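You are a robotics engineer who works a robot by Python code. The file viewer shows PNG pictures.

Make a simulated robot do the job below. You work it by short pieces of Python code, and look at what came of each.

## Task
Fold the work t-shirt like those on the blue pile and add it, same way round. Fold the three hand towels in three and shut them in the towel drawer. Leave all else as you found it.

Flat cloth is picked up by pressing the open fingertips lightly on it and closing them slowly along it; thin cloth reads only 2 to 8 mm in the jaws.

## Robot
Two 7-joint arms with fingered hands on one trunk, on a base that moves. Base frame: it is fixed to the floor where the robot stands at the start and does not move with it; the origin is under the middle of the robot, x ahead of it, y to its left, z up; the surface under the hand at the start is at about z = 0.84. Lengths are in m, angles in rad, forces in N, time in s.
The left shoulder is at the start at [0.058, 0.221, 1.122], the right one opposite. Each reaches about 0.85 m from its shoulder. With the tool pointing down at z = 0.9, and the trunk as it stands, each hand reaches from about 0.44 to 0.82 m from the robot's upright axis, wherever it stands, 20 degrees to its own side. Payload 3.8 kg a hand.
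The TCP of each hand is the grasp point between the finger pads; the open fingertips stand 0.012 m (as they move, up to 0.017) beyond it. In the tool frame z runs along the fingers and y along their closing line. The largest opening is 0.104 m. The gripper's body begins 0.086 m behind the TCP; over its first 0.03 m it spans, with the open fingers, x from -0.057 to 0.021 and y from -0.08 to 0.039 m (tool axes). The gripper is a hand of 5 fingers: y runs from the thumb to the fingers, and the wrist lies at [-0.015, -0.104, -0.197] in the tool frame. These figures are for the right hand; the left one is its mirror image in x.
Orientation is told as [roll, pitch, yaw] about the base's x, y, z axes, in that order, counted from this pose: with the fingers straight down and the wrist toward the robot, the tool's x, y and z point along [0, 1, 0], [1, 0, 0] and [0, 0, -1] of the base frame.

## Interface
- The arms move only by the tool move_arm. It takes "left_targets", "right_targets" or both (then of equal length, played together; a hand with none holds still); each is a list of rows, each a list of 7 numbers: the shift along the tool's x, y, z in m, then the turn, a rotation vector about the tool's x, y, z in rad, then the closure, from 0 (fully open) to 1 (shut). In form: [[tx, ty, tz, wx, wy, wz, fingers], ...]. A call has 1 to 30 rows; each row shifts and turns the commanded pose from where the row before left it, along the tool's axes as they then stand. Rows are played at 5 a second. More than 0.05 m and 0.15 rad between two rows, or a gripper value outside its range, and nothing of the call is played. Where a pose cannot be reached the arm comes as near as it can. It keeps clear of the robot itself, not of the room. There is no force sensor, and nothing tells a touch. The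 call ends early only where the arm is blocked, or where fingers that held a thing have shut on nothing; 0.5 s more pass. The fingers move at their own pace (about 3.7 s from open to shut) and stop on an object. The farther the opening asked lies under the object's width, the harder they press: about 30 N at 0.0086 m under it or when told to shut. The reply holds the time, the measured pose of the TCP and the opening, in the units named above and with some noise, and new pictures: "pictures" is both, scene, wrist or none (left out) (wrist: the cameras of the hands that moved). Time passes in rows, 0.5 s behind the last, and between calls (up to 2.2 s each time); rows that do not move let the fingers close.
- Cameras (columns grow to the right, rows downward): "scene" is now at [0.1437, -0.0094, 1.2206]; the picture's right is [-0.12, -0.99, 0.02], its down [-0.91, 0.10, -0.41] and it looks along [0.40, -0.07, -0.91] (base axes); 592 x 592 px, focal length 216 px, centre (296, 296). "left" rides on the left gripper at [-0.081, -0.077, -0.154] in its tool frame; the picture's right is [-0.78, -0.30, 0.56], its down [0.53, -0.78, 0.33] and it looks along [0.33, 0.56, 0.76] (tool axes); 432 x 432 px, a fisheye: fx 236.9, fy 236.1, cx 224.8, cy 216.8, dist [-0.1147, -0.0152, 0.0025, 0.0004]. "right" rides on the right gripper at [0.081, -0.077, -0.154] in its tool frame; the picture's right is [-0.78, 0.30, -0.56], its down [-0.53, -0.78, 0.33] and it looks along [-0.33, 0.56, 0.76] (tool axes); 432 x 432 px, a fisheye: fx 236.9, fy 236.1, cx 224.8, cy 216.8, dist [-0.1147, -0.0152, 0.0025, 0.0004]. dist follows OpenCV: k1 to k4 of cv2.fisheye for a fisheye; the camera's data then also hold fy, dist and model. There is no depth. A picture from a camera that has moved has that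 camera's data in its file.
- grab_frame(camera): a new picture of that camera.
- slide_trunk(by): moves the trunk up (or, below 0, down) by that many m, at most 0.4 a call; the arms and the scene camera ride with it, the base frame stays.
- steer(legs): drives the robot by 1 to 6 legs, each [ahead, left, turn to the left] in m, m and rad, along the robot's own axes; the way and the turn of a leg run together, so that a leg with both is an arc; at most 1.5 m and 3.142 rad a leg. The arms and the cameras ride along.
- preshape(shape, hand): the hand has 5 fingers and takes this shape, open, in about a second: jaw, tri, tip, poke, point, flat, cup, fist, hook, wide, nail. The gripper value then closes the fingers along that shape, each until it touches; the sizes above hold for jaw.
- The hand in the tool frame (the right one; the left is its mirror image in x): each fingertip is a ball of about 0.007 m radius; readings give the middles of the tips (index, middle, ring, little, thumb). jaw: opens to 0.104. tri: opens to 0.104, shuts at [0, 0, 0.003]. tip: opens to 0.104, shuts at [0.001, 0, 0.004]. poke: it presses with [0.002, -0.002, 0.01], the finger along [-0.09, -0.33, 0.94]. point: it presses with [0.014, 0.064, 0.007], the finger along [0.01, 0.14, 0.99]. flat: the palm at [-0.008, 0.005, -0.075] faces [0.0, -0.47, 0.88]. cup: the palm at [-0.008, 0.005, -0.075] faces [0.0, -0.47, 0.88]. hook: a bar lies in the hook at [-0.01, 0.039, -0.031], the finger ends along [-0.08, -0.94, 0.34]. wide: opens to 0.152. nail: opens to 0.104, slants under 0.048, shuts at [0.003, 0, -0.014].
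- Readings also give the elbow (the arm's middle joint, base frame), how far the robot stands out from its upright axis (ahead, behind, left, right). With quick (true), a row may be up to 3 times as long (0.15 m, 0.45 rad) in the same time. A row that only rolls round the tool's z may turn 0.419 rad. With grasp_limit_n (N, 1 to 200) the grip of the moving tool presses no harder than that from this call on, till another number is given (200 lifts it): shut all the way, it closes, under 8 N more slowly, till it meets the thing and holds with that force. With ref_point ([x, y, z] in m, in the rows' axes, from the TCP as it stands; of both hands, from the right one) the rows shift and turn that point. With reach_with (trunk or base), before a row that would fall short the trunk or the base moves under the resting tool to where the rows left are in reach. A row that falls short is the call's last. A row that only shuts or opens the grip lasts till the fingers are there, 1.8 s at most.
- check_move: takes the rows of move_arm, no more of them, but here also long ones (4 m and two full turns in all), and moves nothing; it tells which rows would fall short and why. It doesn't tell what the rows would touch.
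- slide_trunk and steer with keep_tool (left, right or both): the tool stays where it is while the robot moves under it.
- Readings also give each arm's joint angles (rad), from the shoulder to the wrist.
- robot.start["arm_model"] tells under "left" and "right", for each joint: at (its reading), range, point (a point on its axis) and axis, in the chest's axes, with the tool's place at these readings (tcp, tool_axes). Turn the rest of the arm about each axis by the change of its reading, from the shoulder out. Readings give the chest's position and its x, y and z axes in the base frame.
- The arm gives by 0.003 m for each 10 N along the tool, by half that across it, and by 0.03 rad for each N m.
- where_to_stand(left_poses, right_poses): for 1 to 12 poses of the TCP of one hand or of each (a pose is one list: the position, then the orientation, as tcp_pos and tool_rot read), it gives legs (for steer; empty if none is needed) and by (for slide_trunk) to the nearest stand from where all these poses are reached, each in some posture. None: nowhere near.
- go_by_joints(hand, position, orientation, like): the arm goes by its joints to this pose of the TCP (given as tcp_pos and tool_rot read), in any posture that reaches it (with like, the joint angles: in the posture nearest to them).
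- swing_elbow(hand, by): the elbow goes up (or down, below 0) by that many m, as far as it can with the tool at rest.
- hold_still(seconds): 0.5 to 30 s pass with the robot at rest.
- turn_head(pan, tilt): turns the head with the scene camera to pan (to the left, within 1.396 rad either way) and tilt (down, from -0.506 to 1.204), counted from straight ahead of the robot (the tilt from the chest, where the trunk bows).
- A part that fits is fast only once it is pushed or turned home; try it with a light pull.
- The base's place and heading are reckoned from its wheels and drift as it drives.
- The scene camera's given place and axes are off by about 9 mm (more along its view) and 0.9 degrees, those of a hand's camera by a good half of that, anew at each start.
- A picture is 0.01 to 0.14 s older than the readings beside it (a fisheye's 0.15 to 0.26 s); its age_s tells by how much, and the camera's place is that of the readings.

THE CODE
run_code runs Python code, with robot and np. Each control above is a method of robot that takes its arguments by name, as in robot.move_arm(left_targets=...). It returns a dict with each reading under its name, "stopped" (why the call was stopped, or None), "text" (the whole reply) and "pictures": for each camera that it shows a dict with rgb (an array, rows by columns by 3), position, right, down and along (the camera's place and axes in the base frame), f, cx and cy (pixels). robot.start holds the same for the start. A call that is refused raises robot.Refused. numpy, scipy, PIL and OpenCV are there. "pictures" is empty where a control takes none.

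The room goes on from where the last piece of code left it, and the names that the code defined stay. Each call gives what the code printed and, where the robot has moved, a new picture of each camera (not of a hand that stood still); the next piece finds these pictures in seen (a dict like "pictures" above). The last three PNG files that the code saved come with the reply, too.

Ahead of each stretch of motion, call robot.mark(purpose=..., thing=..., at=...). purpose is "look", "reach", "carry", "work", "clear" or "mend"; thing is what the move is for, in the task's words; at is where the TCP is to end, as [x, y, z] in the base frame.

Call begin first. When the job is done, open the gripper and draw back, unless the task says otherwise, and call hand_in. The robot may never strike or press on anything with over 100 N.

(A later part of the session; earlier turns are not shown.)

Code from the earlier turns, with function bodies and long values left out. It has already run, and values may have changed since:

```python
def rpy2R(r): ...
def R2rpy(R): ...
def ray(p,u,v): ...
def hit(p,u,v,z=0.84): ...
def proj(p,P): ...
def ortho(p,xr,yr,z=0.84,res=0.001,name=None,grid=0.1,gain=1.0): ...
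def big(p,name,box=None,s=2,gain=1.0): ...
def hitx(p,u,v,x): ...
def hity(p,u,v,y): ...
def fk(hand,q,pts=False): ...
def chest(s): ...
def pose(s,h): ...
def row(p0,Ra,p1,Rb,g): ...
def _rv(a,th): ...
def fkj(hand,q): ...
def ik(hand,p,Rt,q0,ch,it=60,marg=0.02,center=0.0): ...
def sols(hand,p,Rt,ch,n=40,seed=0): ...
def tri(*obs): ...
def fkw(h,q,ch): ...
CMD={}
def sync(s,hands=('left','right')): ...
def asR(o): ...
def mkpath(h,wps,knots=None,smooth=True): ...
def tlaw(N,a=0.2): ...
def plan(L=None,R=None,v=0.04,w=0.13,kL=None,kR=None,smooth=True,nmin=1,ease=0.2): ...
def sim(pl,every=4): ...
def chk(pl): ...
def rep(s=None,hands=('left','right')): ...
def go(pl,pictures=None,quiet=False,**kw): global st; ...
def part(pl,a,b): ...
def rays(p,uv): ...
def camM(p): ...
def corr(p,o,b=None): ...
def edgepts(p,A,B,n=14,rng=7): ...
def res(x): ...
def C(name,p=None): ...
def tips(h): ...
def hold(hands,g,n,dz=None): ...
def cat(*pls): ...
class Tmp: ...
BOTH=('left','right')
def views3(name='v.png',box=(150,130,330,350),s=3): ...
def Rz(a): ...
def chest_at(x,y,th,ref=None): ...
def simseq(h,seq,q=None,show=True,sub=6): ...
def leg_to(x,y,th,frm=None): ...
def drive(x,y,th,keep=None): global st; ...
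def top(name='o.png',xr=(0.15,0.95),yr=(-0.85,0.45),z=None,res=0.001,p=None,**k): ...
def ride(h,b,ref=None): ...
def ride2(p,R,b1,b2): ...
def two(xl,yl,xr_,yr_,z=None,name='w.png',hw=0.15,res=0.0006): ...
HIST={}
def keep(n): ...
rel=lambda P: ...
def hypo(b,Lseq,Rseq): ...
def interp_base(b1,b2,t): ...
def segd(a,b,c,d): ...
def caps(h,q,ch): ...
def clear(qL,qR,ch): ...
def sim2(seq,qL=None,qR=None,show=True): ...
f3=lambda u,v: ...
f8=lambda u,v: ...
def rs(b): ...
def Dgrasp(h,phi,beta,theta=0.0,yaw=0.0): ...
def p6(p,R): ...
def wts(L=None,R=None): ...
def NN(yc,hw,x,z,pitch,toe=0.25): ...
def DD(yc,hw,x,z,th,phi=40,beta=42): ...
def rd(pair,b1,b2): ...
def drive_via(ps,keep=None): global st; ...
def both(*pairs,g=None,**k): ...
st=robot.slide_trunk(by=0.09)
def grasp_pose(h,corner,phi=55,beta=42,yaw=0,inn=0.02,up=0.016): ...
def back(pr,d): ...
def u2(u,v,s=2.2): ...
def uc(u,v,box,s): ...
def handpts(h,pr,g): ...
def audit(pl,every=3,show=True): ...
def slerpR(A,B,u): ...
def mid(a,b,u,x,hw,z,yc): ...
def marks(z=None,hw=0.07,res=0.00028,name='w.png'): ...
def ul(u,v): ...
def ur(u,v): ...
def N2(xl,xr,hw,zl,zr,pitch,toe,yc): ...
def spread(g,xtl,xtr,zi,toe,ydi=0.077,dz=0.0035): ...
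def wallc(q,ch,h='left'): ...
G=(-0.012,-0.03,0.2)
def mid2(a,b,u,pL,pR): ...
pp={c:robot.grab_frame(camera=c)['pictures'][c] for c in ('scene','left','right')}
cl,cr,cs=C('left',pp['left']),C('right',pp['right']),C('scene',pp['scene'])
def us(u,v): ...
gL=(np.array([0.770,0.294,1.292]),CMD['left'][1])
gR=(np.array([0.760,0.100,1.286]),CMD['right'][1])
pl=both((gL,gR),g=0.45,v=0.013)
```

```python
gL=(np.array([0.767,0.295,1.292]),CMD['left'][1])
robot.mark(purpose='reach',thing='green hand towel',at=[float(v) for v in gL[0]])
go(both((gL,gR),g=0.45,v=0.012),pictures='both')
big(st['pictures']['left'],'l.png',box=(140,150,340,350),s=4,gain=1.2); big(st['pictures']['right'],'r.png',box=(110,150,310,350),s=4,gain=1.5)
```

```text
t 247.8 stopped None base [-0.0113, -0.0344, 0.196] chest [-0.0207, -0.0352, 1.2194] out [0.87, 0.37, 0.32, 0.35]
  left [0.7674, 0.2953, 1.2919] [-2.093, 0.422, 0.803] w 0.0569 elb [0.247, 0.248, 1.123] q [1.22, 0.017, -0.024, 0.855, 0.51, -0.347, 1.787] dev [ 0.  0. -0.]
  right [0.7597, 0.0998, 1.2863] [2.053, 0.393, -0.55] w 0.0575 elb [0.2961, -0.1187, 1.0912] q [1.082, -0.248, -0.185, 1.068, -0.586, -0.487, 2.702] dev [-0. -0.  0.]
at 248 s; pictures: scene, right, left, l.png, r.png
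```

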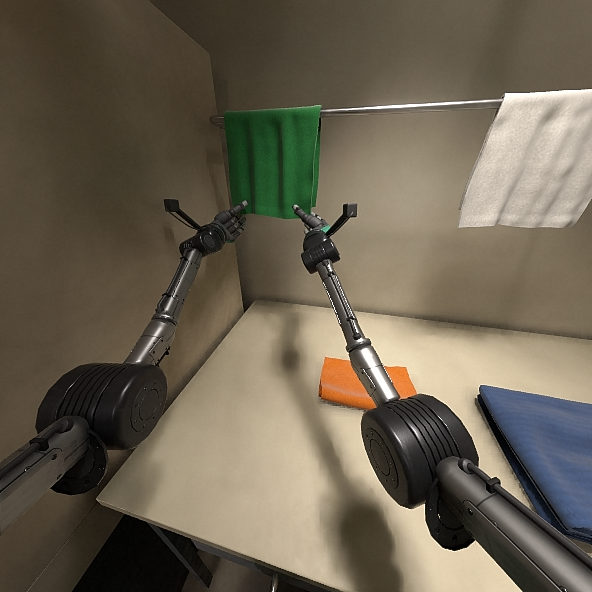

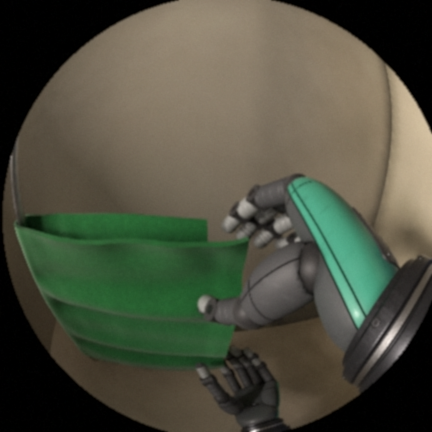

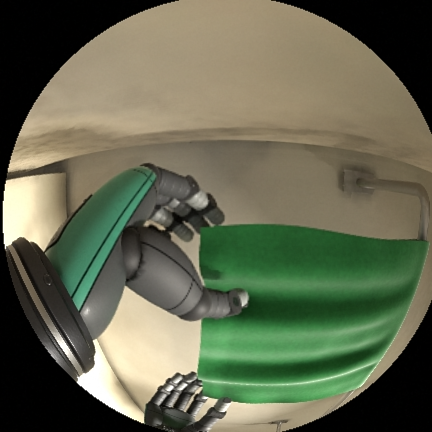

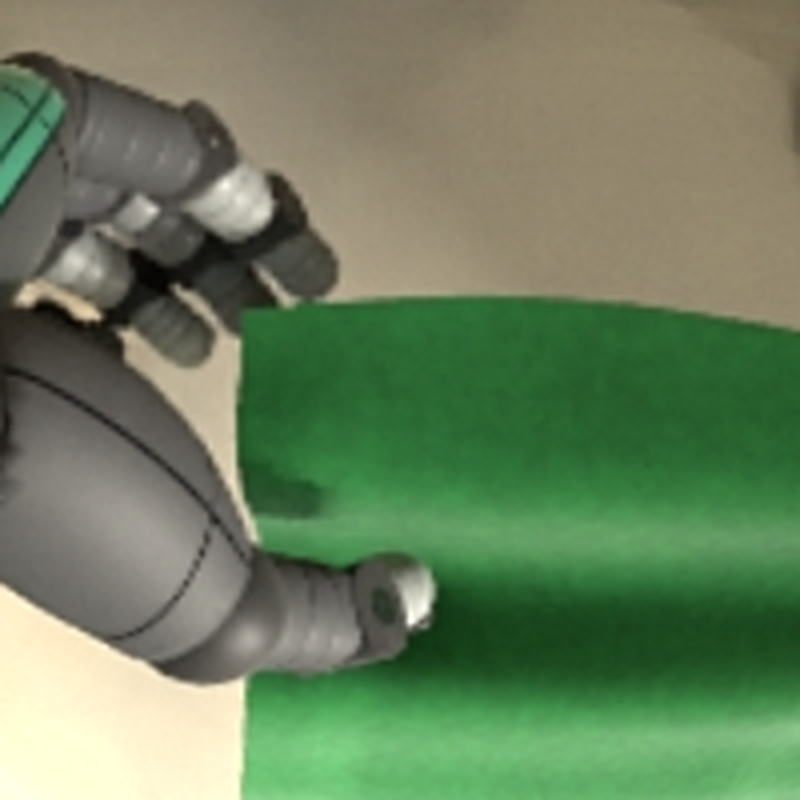

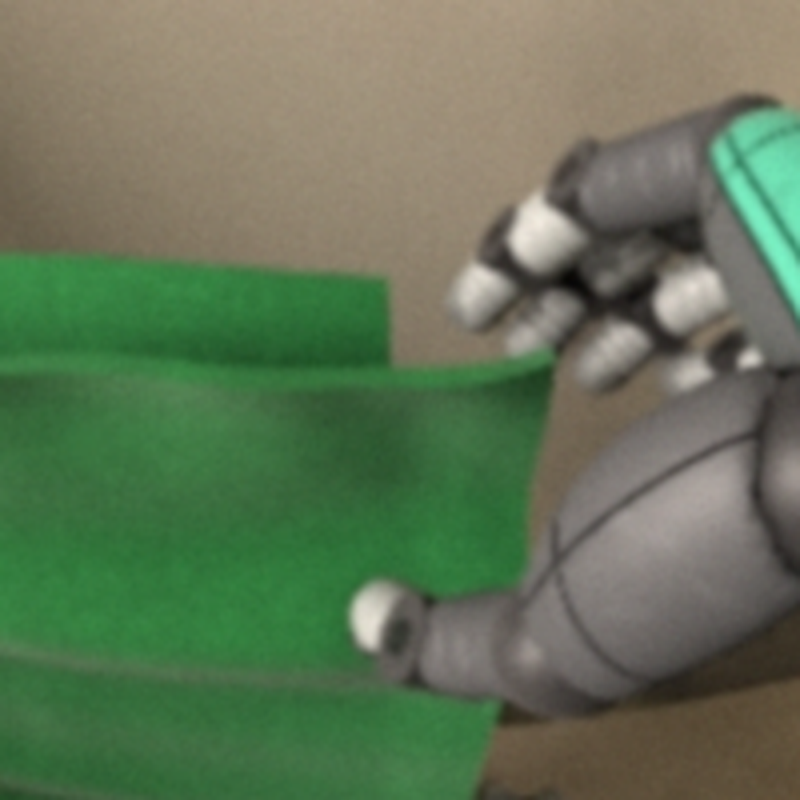

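```python
go(hold(BOTH,1.0,2),pictures='both')
big(st['pictures']['left'],'l.png',box=(140,150,340,350),s=3,gain=1.2); big(st['pictures']['right'],'r.png',box=(110,150,310,350),s=3,gain=1.5)
b0=tuple(st['robot x, y, heading']); W=(-0.19,-0.135,0.0); YC=-0.123
p2=rd(DD(YC,0.097,0.315,1.405,3,55,42),W,b0); print(p2[0][0],p2[1][0])
A=(CMD['left'][:2],CMD['right'][:2])
m=mid2(A,p2,0.35,[0.652,0.262,1.315],[0.660,0.069,1.312])
PL=both(m,p2,g=1.0,v=0.025)
audit(PL,2)
ch=chest(st); q=np.array(st['left_joint angles'])
for p,R,g in PL['left'][1]:
    q,e,P=ik('left',p,R,q,ch); print(wallc(q,ch)[0],end=' ')
chk(PL)
```

```text
t 251.1 stopped None base [-0.0113, -0.0344, 0.196] chest [-0.0205, -0.0352, 1.2193] out [0.85, 0.37, 0.32, 0.35]
  left [0.7676, 0.2954, 1.2918] [-2.095, 0.42, 0.803] w 0.0 elb [0.247, 0.248, 1.123] q [1.22, 0.017, -0.024, 0.855, 0.51, -0.346, 1.787] dev [ 0.001  0.    -0.   ]
  right [0.7601, 0.1003, 1.2865] [2.053, 0.393, -0.55] w 0.0 elb [0.2959, -0.1189, 1.0919] q [1.084, -0.248, -0.183, 1.066, -0.586, -0.487, 2.702] dev [0.    0.    0.001]
[0.463 0.171 1.405] [ 0.501 -0.019  1.405]
1  l [0.742 0.289 1.295] g1.00 q [ 1.11 -0.01  0.02  1.07  0.39 -0.46  1.86] elb [0.24 0.24 1.09] low 1.198 r [0.738 0.094 1.29 ] g1.00 q [ 1.01 -0.23 -0.22  1.22 -0.51 -0.56  2.63] elb [ 0.29 -0.13  1.07] low 1.194 0.13
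3  l [0.698 0.277 1.304] g1.00 q [ 0.97 -0.05  0.05  1.37  0.28 -0.62  1.93] elb [0.22 0.23 1.06] low 1.206 r [0.7   0.083 1.3  ] g1.00 q [ 0.91 -0.2  -0.26  1.46 -0.41 -0.69  2.54] elb [ 0.28 -0.14  1.05] low 1.204 0.13
5  l [0.656 0.263 1.314] g1.00 q [ 0.88 -0.08  0.05  1.6   0.22 -0.76  1.97] elb [0.21 0.21 1.04] low 1.217 r [0.663 0.07  1.311] g1.00 q [ 0.84 -0.17 -0.29  1.65 -0.35 -0.81  2.48] elb [ 0.26 -0.14  1.03] low 1.215 0.13
7  l [0.615 0.248 1.327] g1.00 q [ 0.81 -0.11  0.04  1.8   0.16 -0.9   2.  ] elb [0.19 0.2  1.02] low 1.230 r [0.628 0.055 1.325] g1.00 q [ 0.79 -0.15 -0.3   1.82 -0.3  -0.93  2.43] elb [ 0.26 -0.15  1.02] low 1.229 0.13
9  l [0.576 0.231 1.342] g1.00 q [ 0.77 -0.14  0.01  1.97  0.11 -1.03  2.04] elb [0.19 0.19 1.01] low 1.246 r [0.594 0.039 1.341] g1.00 q [ 0.77 -0.14 -0.31  1.97 -0.25 -1.05  2.38] elb [ 0.25 -0.16  1.01] low 1.246 0.13
11  l [0.537 0.213 1.36 ] g1.00 q [ 0.76 -0.17 -0.03  2.11  0.05 -1.17  2.06] elb [0.19 0.18 1.01] low 1.265 r [0.562 0.022 1.36 ] g1.00 q [ 0.77 -0.13 -0.3   2.1  -0.2  -1.18  2.34] elb [ 0.26 -0.16  1.01] low 1.265 0.131
13  l [0.5   0.193 1.381] g1.00 q [ 0.78 -0.19 -0.07  2.23 -0.02 -1.31  2.09] elb [0.19 0.17 1.02] low 1.286 r [0.531 0.002 1.381] g1.00 q [ 0.8  -0.13 -0.28  2.21 -0.16 -1.32  2.3 ] elb [ 0.26 -0.16  1.02] low 1.286 0.132
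15  l [0.47  0.175 1.4  ] g1.00 q [ 0.83 -0.22 -0.12  2.3  -0.08 -1.44  2.11] elb [0.2  0.17 1.03] low 1.306 r [ 0.506 -0.015  1.4  ] g1.00 q [ 0.85 -0.13 -0.24  2.28 -0.12 -1.45  2.27] elb [ 0.27 -0.16  1.03] low 1.306 0.133
16  l [0.463 0.171 1.405] g1.00 q [ 0.84 -0.23 -0.14  2.32 -0.09 -1.48  2.12] elb [0.2  0.16 1.03] low 1.311 r [ 0.501 -0.019  1.405] g1.00 q [ 0.87 -0.13 -0.24  2.3  -0.11 -1.48  2.26] elb [ 0.27 -0.16  1.03] low 1.311 0.13
rows 17 minclear (np.float64(0.13), 'elbow', 'elbow') err 0.0002 Lelb ymax 0.244 zmin 1.013 Relb ymin -0.159 zmin 1.013
(np.float64(0.395), 'cam') (np.float64(0.391), 'cam') (np.float64(0.385), 'cam') (np.float64(0.379), 'cam') (np.float64(0.372), 'cam') (np.float64(0.365), 'cam') (np.float64(0.357), 'cam') (np.float64(0.349), 'cam') (np.float64(0.341), 'cam') (np.float64(0.332), 'cam') (np.float64(0.323), 'cam') (np.float64(0.313), 'cam') (np.float64(0.303), 'cam') (np.float64(0.293), 'cam') (np.float64(0.283), 'cam') (np.float64(0.275), 'cam') (np.float64(0.27), 'cam') CHECK: every row is in reach
at 252 s; pictures: scene, right, left, l.png, r.png
```

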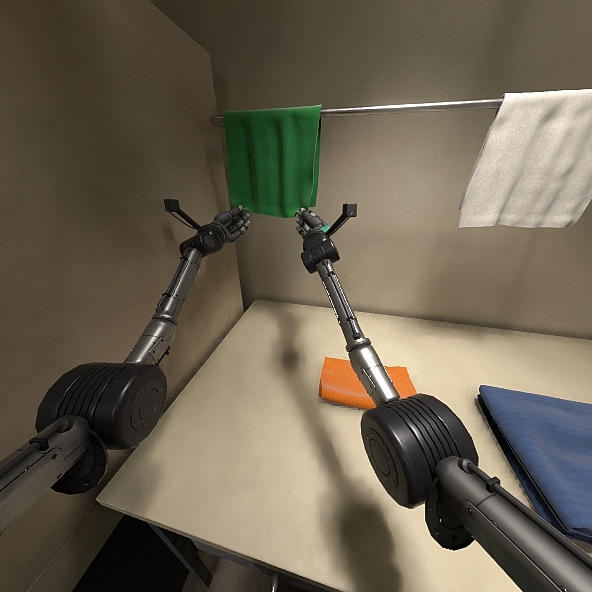

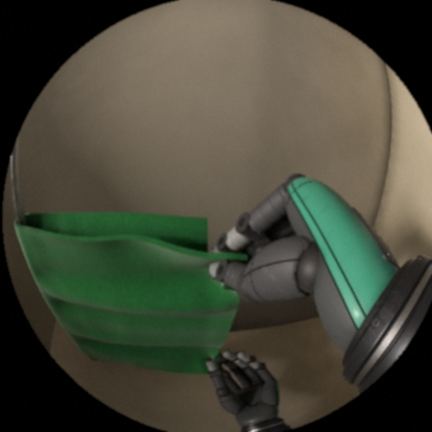

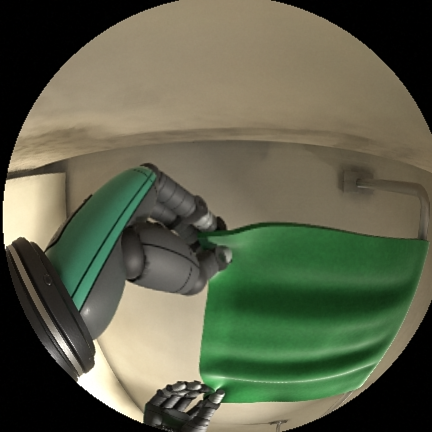

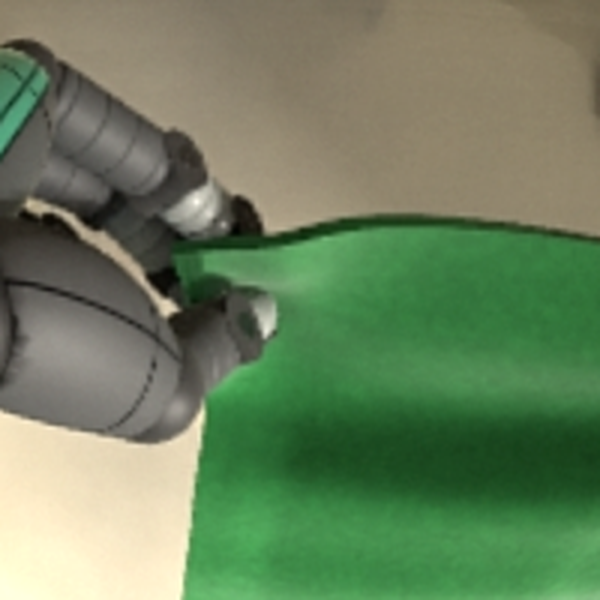

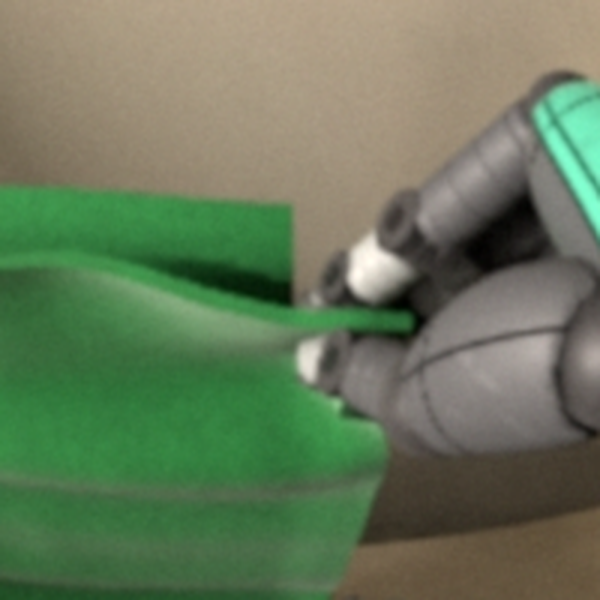

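```python
robot.mark(purpose='carry',thing='green hand towel',at=[0.315,YC+0.097,1.405])
ok=go(PL,pictures='both')
```

```text
t 255.9 stopped None base [-0.0113, -0.0344, 0.196] chest [-0.0208, -0.0353, 1.2189] out [0.53, 0.37, 0.33, 0.35]
  left [0.4625, 0.1716, 1.4056] [-2.016, 0.438, 0.846] w 0.0 elb [0.198, 0.286, 1.0519] q [0.939, 0.204, -0.274, 2.314, 0.103, -1.48, 2.52] dev [-0.     0.001  0.001]
  right [0.5005, -0.0193, 1.4056] [2.018, 0.429, -0.455] w 0.0 elb [0.3098, -0.2499, 1.0601] q [0.974, 0.222, -0.363, 2.299, 0.054, -1.48, 2.595] dev [-0.     0.     0.001]
at 256 s; pictures: scene, right, left
```

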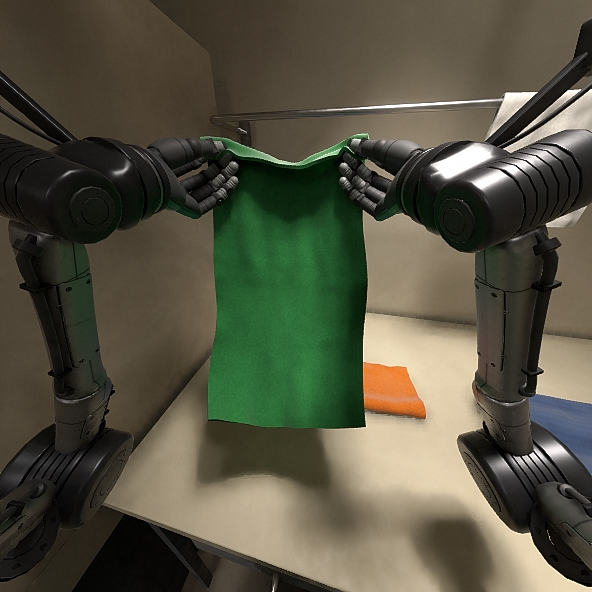

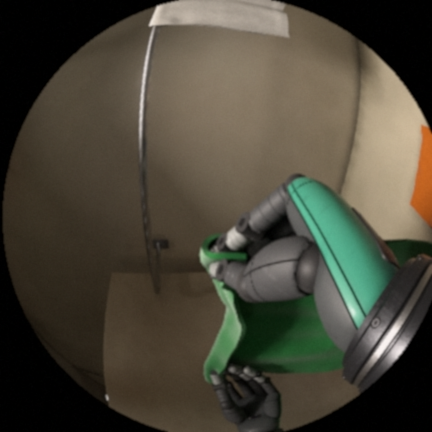

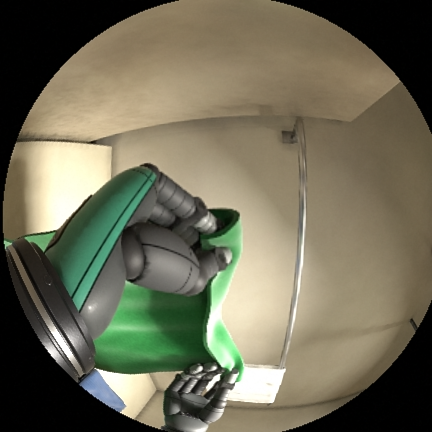

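```python
drive(*W)
for h in BOTH: CMD[h][2]=1.0
```

```text
t 260.5 stopped None base [-0.1899, -0.1336, -0.002] chest [-0.1978, -0.1317, 1.2189] out [0.53, 0.35, 0.34, 0.34]
  left [0.3172, -0.0252, 1.4051] [-2.016, 0.438, 0.648] w 0.0 elb [0.0801, 0.1389, 1.052] q [0.939, 0.204, -0.276, 2.314, 0.101, -1.48, 2.522] dev [-0.146 -0.196  0.   ]
  right [0.3153, -0.22, 1.4056] [2.016, 0.435, -0.654] w 0.0 elb [0.083, -0.407, 1.0601] q [0.977, 0.218, -0.36, 2.3, 0.059, -1.491, 2.595] dev [-0.185 -0.201  0.001]
at 260 s; pictures: scene, right, left
```

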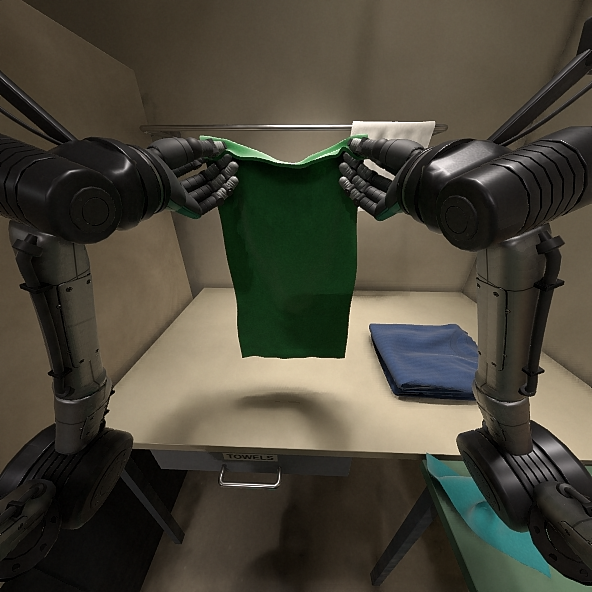

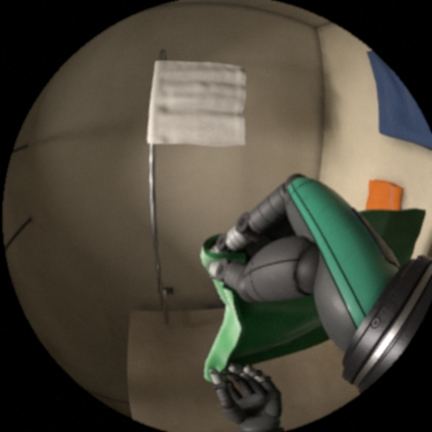

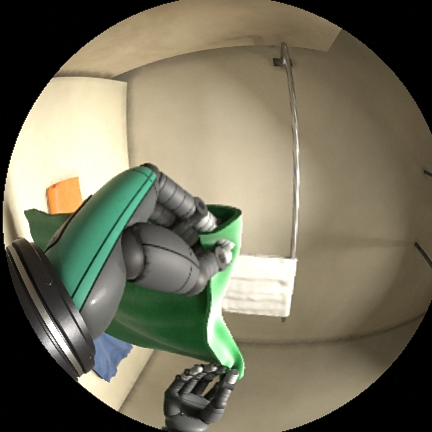

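```python
pp={c:robot.grab_frame(camera=c)['pictures'][c] for c in ('scene','left','right')}
big(pp['left'],'l.png',box=(0,150,200,430),s=3); big(pp['right'],'r.png',box=(232,150,432,430),s=3,gain=1.3); big(pp['scene'],'s.png',box=(200,280,400,420),s=4)
```

```text
at 263 s; pictures: l.png, r.png, s.png
```

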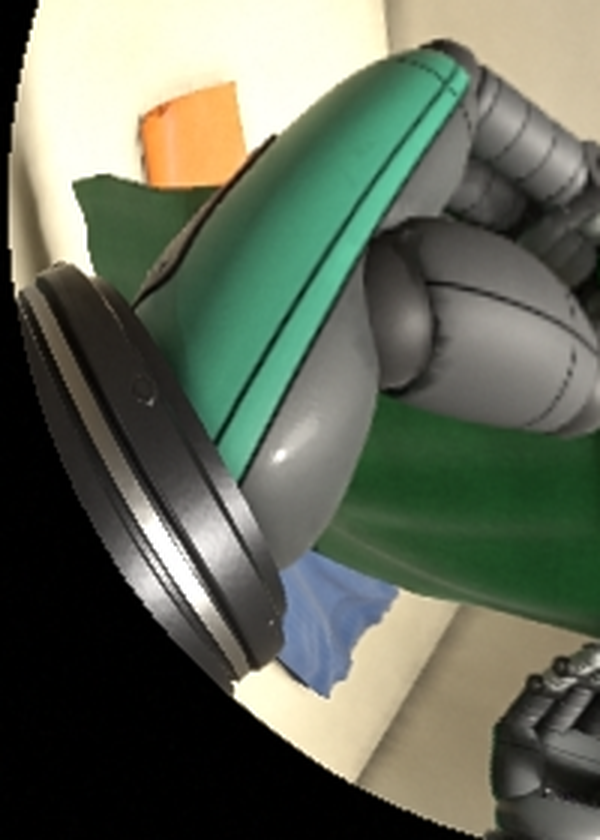

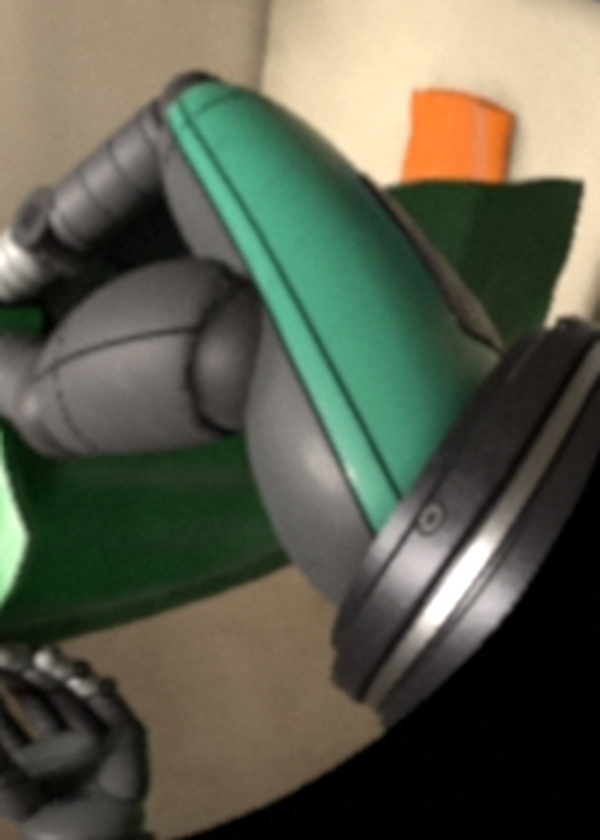

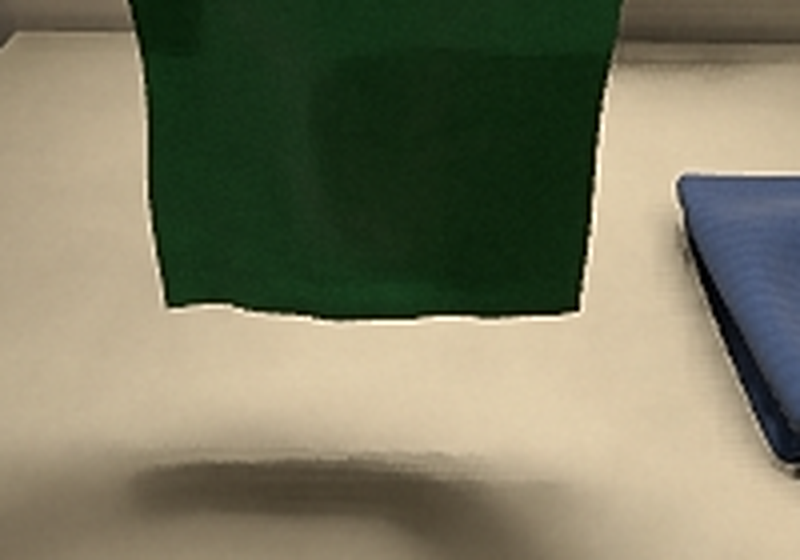

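```python
cl,cr,cs=C('left',pp['left']),C('right',pp['right']),C('scene',pp['scene'])
L_=lambda u,v: uc(u,v,(0,150),3); R__=lambda u,v: uc(u,v,(232,150),3); S_=lambda u,v: uc(u,v,(200,280),4)
print('tip',tri((cl,*L_(73,182)),(cs,*S_(167,307))),tri((cr,*R__(583,183)),(cs,*S_(580,312))))
print('stack',hit(cl,*L_(142,120),0.862),hit(cl,*L_(234,82),0.855),hit(cr,*R__(513,118),0.862),hit(cr,*R__(413,91),0.855))
print('pile corner',hit(cs,*S_(681,177),0.90))
old=HIST['o_lay']['pics']['scene']; print('old',hit(C('scene',old),*uc(671,171,(200,280),4),0.90))
```

```text
tip (array([0.35 , 0.002, 0.977]), np.float64(0.0009)) (array([ 0.342, -0.253,  0.986]), np.float64(0.0019))
stack [0.509 0.005 0.862] [0.664 0.001 0.855] [ 0.507 -0.257  0.862] [ 0.673 -0.24   0.855]
pile corner [ 0.599 -0.405  0.9  ]
old [ 0.6   -0.402  0.9  ]
at 263 s; pictures: none, as the robot has not moved
```

```python
YC=-0.121
pl=both(DD(YC,0.098,0.314,1.345,14,55,42),DD(YC,0.099,0.332,1.278,25,55,42),DD(YC,0.099,0.402,1.205,34,55,42),DD(YC,0.099,0.50,1.122,42,55,42),DD(YC,0.099,0.594,1.046,48,55,42),g=1.0,v=0.022)
audit(pl,show=False)
robot.mark(purpose='work',thing='green hand towel',at=[0.594,YC+0.099,1.046])
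if chk(pl): go(pl,pictures='both'); keep('g_lay')
top('o.png',(0.25,0.8),(-0.4,0.15),res=0.0007,grid=0.05)
```

```text
rows 26 minclear (np.float64(0.134), 'hand', 'hand') err 0.0001 Lelb ymax 0.141 zmin 1.005 Relb ymin -0.407 zmin 1.013
CHECK: every row is in reach
t 268.6 stopped None base [-0.1896, -0.1335, -0.002] chest [-0.1981, -0.132, 1.2188] out [0.8, 0.35, 0.34, 0.34]
  left [0.5935, -0.0225, 1.046] [-1.206, 0.942, 1.196] w 0.0 elb [0.102, 0.11, 1.0808] q [1.073, 0.115, -0.403, 0.99, 0.36, -1.052, 2.407] dev [-0.001 -0.001  0.   ]
  right [0.5931, -0.2207, 1.0468] [1.208, 0.944, -1.196] w 0.0 elb [0.1021, -0.3531, 1.0811] q [1.072, 0.033, -0.347, 0.963, 0.271, -1.054, 2.403] dev [-0.001 -0.001  0.001]
at 269 s; pictures: scene, right, left, o.png
```

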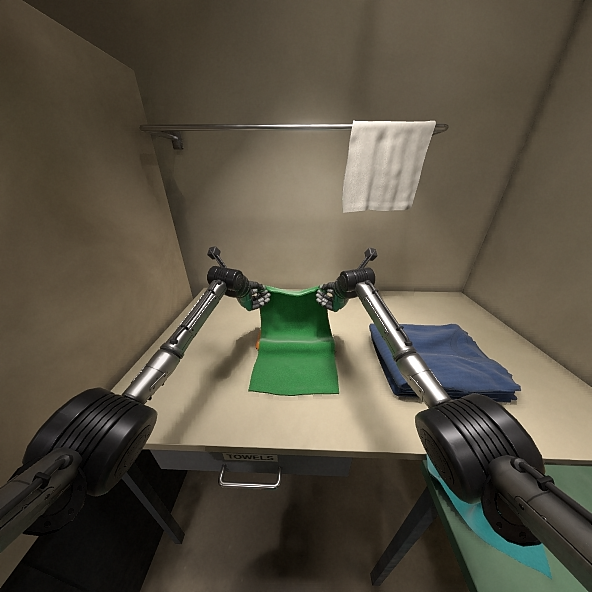

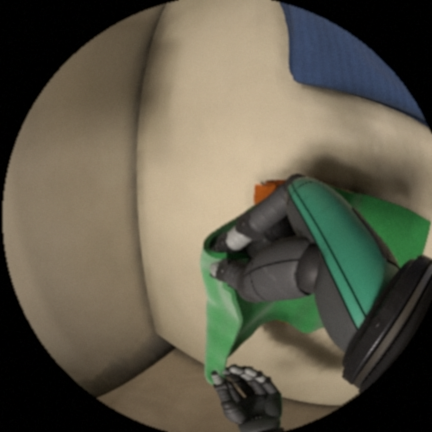

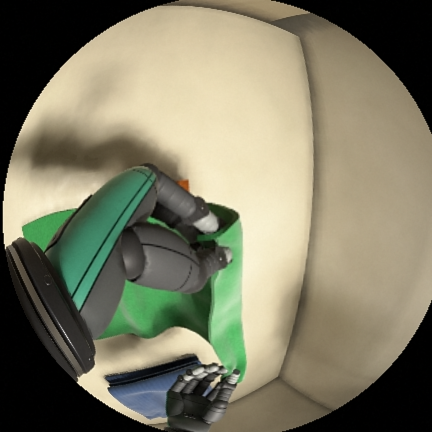

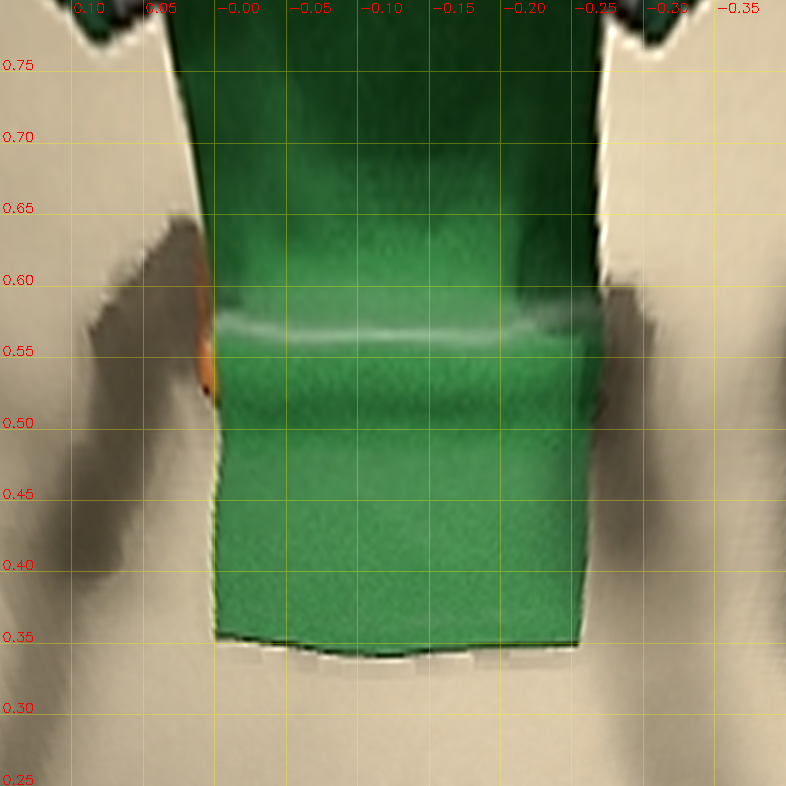

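```python
YC=-0.119
pl=both(DD(YC,0.099,0.607,1.003,50,55,42),DD(YC,0.099,0.594,0.96,57,55,42),DD(YC,0.099,0.549,0.926,66,55,42),g=1.0,v=0.016)
audit(pl,4)
robot.mark(purpose='work',thing='green hand towel',at=[0.549,YC+0.099,0.926])
if chk(pl): go(pl,pictures='both'); keep('g_f1')
top('o.png',(0.25,0.8),(-0.4,0.15),res=0.0007,grid=0.05)
two(0.56,0.0,0.56,-0.25,hw=0.15,res=0.0006,z=0.865)
```

```text
3  l [ 0.607 -0.02   0.997] g1.00 q [ 1.12  0.07 -0.41  0.76  0.38 -0.94  2.36] elb [0.11 0.1  1.09] low 0.949 r [ 0.607 -0.218  0.997] g1.00 q [ 1.13 -0.01 -0.35  0.71  0.28 -0.93  2.36] elb [ 0.11 -0.34  1.1 ] low 0.949 0.137
7  l [ 0.582 -0.02   0.946] g1.00 q [ 1.1   0.06 -0.41  0.72  0.41 -1.05  2.35] elb [0.11 0.1  1.09] low 0.908 r [ 0.582 -0.218  0.946] g1.00 q [ 1.11 -0.02 -0.35  0.67  0.31 -1.03  2.36] elb [ 0.11 -0.34  1.09] low 0.908 0.137
10  l [ 0.549 -0.02   0.926] g1.00 q [ 1.    0.1  -0.41  0.89  0.42 -1.2   2.4 ] elb [0.09 0.11 1.06] low 0.896 r [ 0.549 -0.218  0.926] g1.00 q [ 1.01  0.01 -0.35  0.85  0.32 -1.2   2.4 ] elb [ 0.09 -0.35  1.07] low 0.896 0.137
rows 11 minclear (np.float64(0.137), 'hand', 'hand') err 0.0001 Lelb ymax 0.108 zmin 1.063 Relb ymin -0.350 zmin 1.065
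CHECK: every row is in reach
t 271.8 stopped None base [-0.1896, -0.1335, -0.002] chest [-0.1982, -0.132, 1.2191] out [0.76, 0.35, 0.34, 0.34]
  left [0.5484, -0.0201, 0.926] [-0.654, 0.99, 1.656] w 0.0 elb [0.092, 0.1069, 1.0631] q [1.0, 0.106, -0.421, 0.897, 0.424, -1.197, 2.407] dev [-0.001 -0.     0.   ]
  right [0.5485, -0.2191, 0.9261] [0.651, 0.986, -1.662] w 0.0 elb [0.092, -0.349, 1.065] q [1.009, 0.021, -0.372, 0.857, 0.332, -1.197, 2.416] dev [-0.001 -0.001  0.   ]
at 272 s; pictures: scene, right, left, o.png, w.png
```

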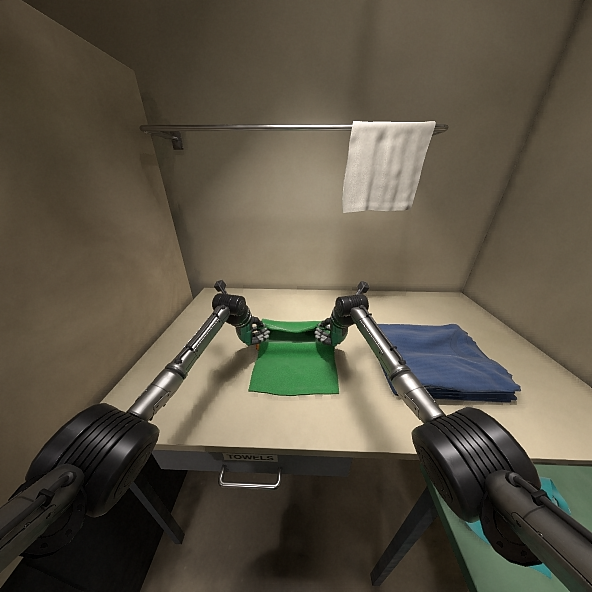

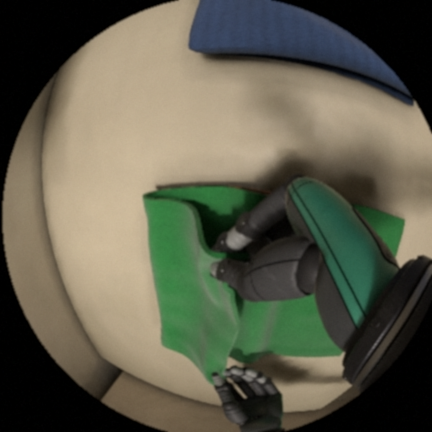

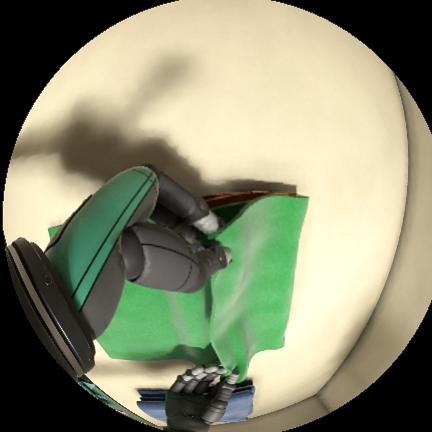

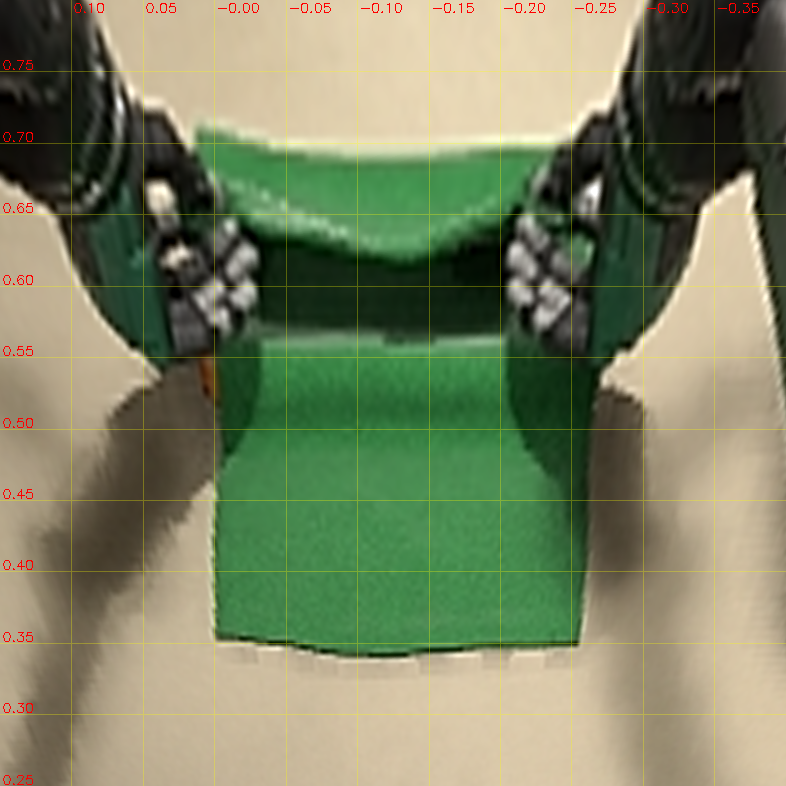

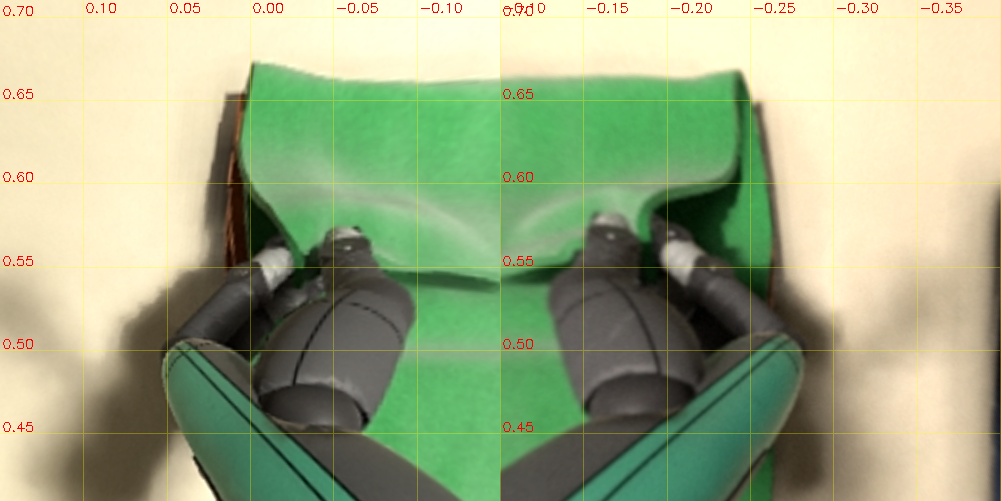

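```python
YT=-0.128
A=DD(YC,0.15,0.506,0.934,68,55,42); B=NN(YT,0.09,0.383,0.872,0,0.4)
with Tmp() as T:
    T.add(both(DD(YC,0.101,0.539,0.924,67,55,42),g=0.75,nmin=5,ease=0.1))
    T.add(both(A,mid(A,B,0.25,0.465,0.17,0.95,-0.122),mid(A,B,0.6,0.42,0.165,0.945,-0.125),mid(A,B,0.88,0.39,0.125,0.912,YT),B,g=[0.72,0.62,0.6,0.6,0.6],kn=[0.17,0.38,0.62,0.83,1],v=0.025,w=0.145))
PL=T.pl; audit(PL,show=False); N=len(PL['left'][0])
robot.mark(purpose='clear',thing='green hand towel',at=[0.495,YC+0.16,0.94])
go(part(PL,0,13),pictures='both'); keep('g_rel')
top('o.png',(0.25,0.75),(-0.4,0.15),res=0.0007,grid=0.05)
two(0.56,-0.02,0.56,-0.23,hw=0.13,res=0.0005,z=0.875)
big(st['pictures']['left'],'l.png',box=(170,190,370,340),s=4.5)
```

```text
rows 37 minclear (np.float64(0.027), 'cam', 'cam') err 0.0002 Lelb ymax 0.248 zmin 1.028 Relb ymin -0.499 zmin 1.022
t 274.9 stopped None base [-0.1896, -0.1335, -0.002] chest [-0.1977, -0.132, 1.2185] out [0.7, 0.35, 0.36, 0.35]
  left [0.4957, 0.0362, 0.9385] [-0.611, 0.957, 1.642] w 0.0294 elb [0.0551, 0.1598, 1.0262] q [0.819, 0.281, -0.351, 1.278, 0.499, -1.398, 2.353] dev [-0.001 -0.001  0.001]
  right [0.4959, -0.2778, 0.9383] [0.609, 0.953, -1.643] w 0.0326 elb [0.0581, -0.4121, 1.027] q [0.834, 0.239, -0.382, 1.267, 0.468, -1.398, 2.386] dev [-0.001 -0.001  0.   ]
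at 275 s; pictures: scene, right, left, o.png, w.png, l.png
```

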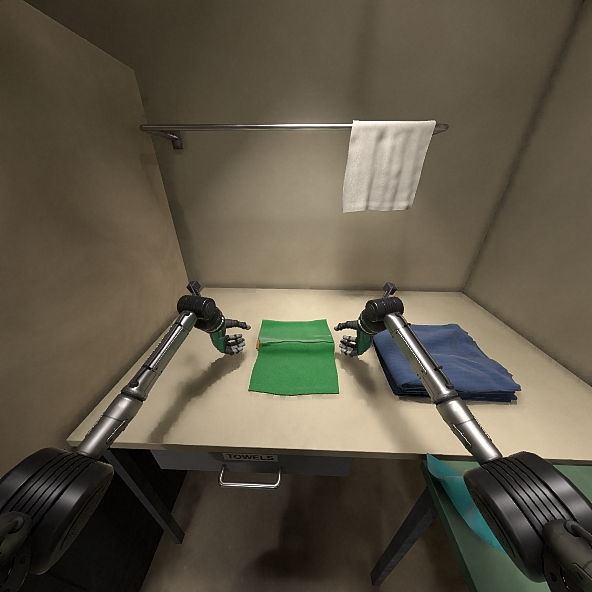

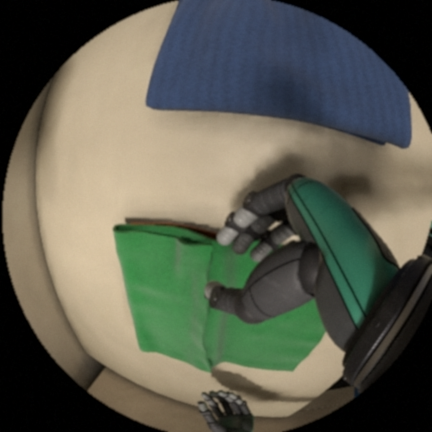

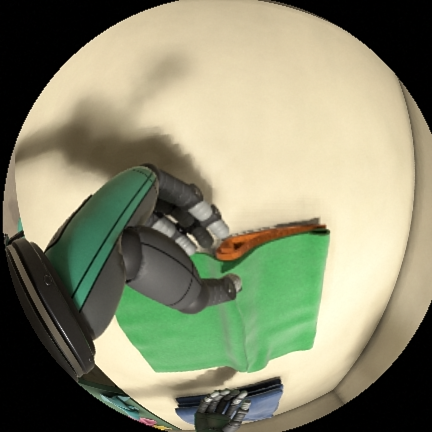

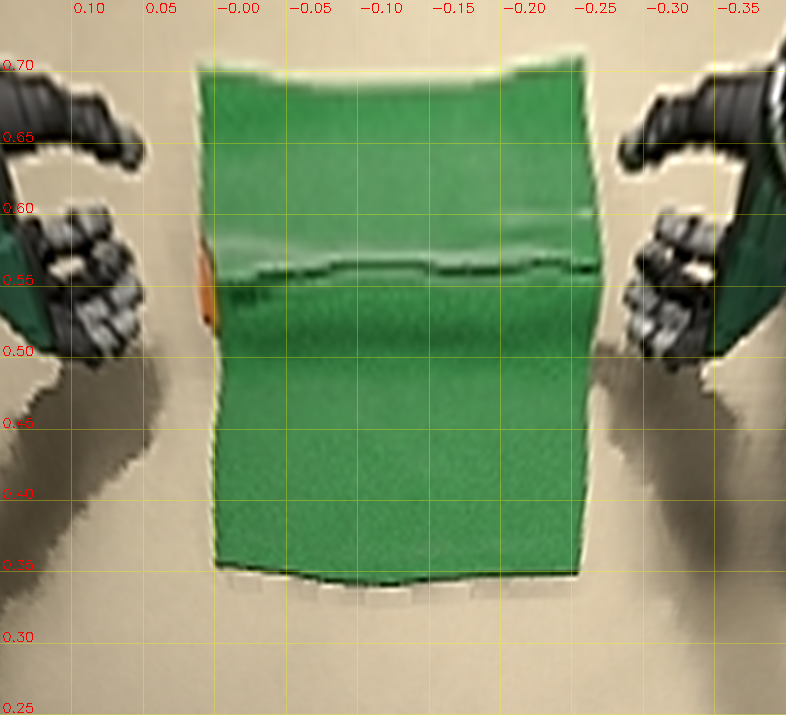

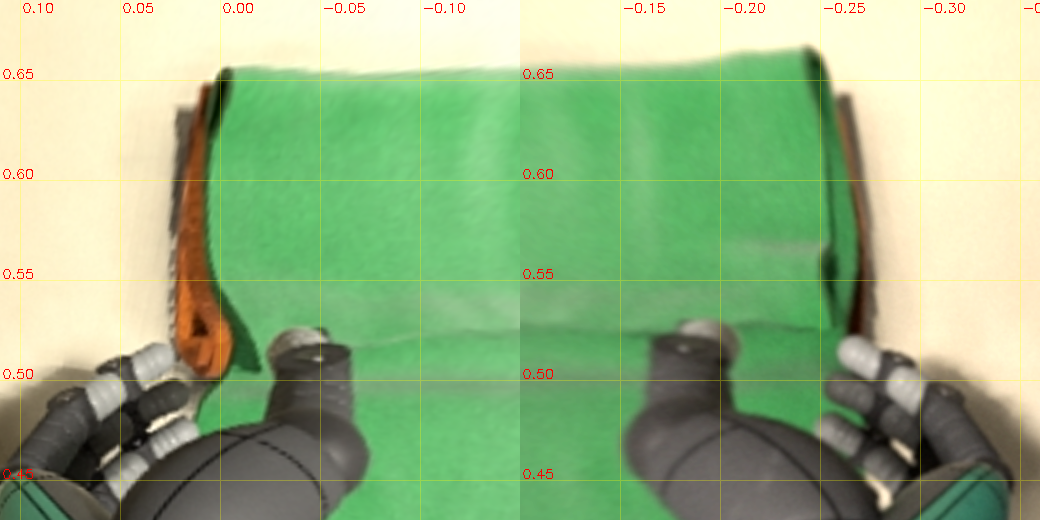

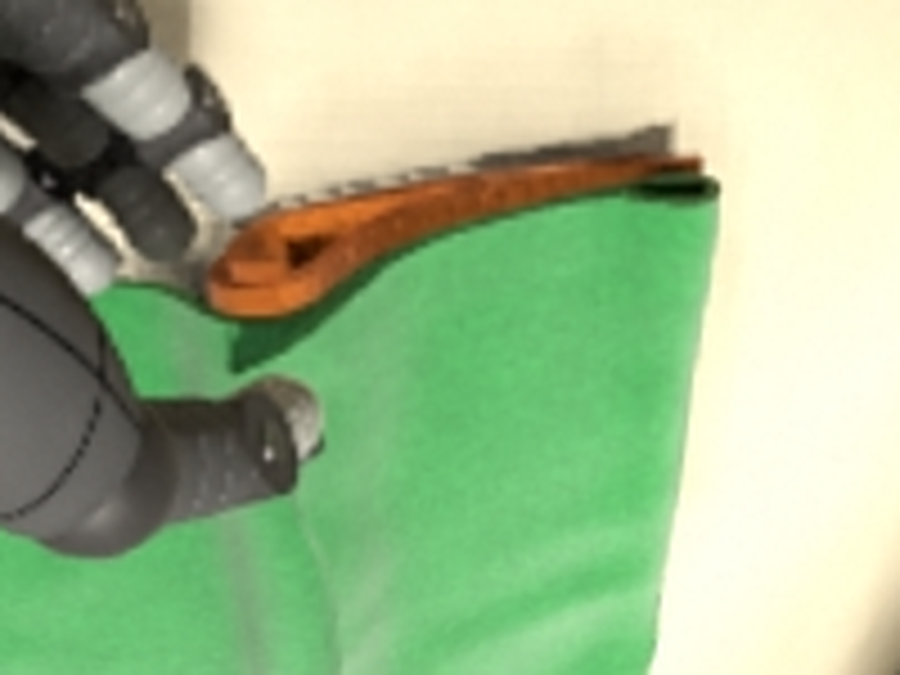

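```python
robot.mark(purpose='reach',thing='green hand towel',at=[0.383,YT+0.09,0.872])
go(part(PL,13,N),pictures='both')
marks()
```

```text
t 280.3 stopped None base [-0.1896, -0.1335, -0.002] chest [-0.1983, -0.132, 1.2192] out [0.64, 0.35, 0.44, 0.43]
  left [0.3812, -0.0382, 0.8728] [0.0, 0.004, -0.4] w 0.0406 elb [0.0382, 0.224, 1.045] q [0.853, 0.562, -0.918, 1.585, 0.684, -1.107, 0.4] dev [-0.002 -0.     0.001]
  right [0.3824, -0.2189, 0.8728] [0.003, 0.002, 0.396] w 0.041 elb [0.0388, -0.4822, 1.0431] q [0.857, 0.532, -0.92, 1.569, 0.668, -1.11, 0.405] dev [-0.001 -0.001  0.001]
at 280 s; pictures: scene, right, left, w.png
```

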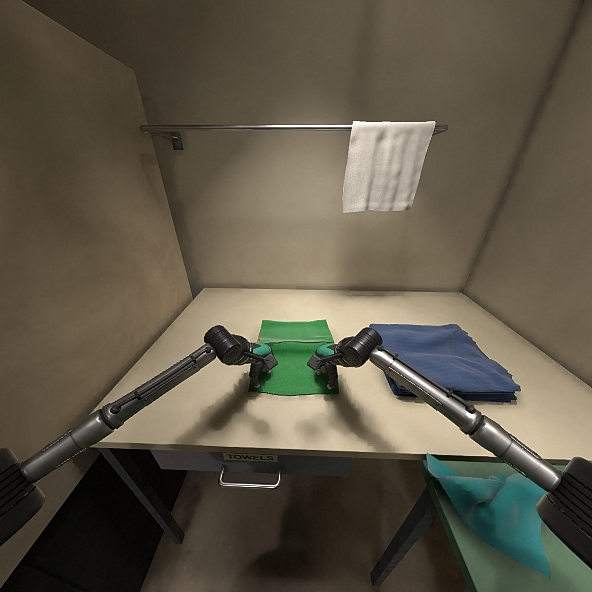

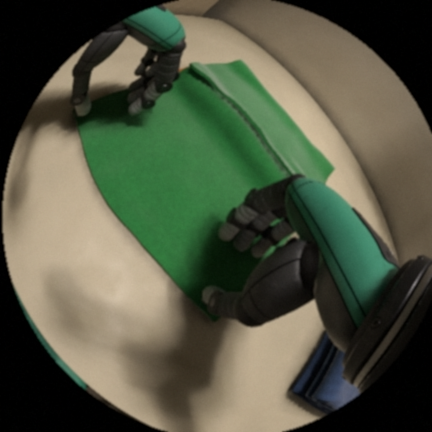

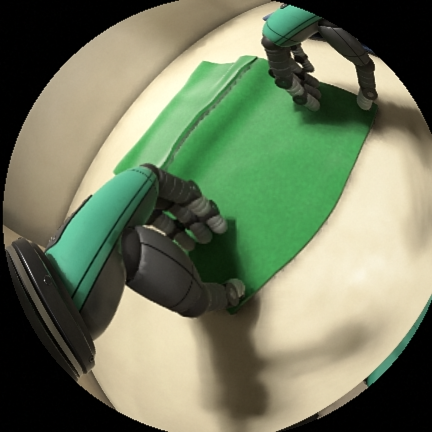

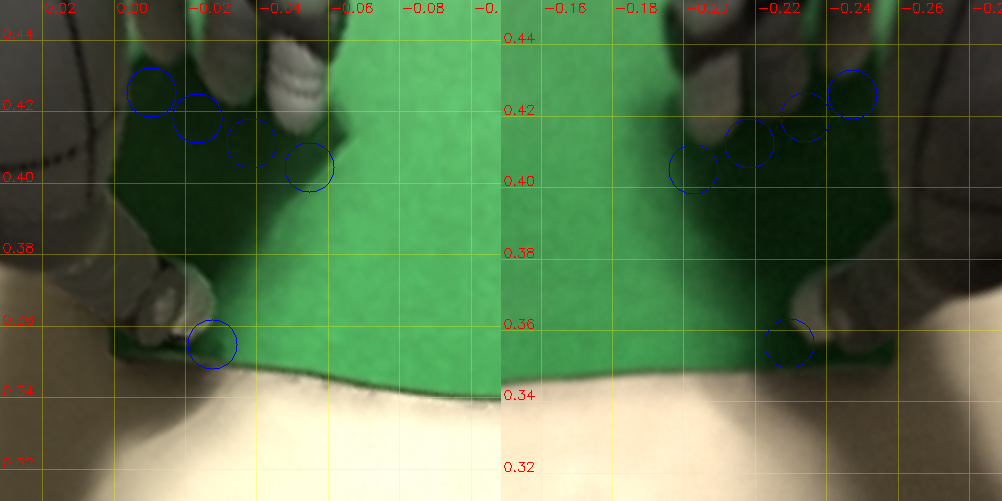

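```python
with Tmp() as T:
    T.add(both(N2(0.384,0.382,0.09,0.8535,0.8538,0,0.4,YT),g=0.6,v=0.008,nmin=4)); T.add(hold(BOTH,0.6,1))
    T.add(both(N2(0.389,0.387,0.09,0.8535,0.8538,0,0.4,YT),g=1.0,nmin=10,ease=0.01)); T.add(hold(BOTH,1.0,2))
go(T.pl,pictures='both')
big(st['pictures']['left'],'l.png',box=(100,40,400,340),s=2.6); big(st['pictures']['right'],'r.png',box=(40,40,340,340),s=2.6,gain=1.3)
top('o.png',(0.25,0.75),(-0.4,0.15),res=0.0007,grid=0.05)
```

```text
t 285.7 stopped None base [-0.1896, -0.1335, -0.002] chest [-0.1993, -0.1318, 1.2187] out [0.63, 0.35, 0.43, 0.43]
  left [0.3877, -0.0381, 0.857] [0.0, -0.005, -0.4] w 0.0068 elb [0.0369, 0.219, 1.0398] q [0.841, 0.543, -0.923, 1.532, 0.668, -1.056, 0.382] dev [-0.001 -0.     0.004]
  right [0.3865, -0.2166, 0.8578] [0.0, -0.009, 0.401] w 0.0077 elb [0.0402, -0.4791, 1.0411] q [0.859, 0.524, -0.949, 1.527, 0.658, -1.056, 0.403] dev [-0.001  0.001  0.004]
at 286 s; pictures: scene, right, left, l.png, r.png, o.png
```

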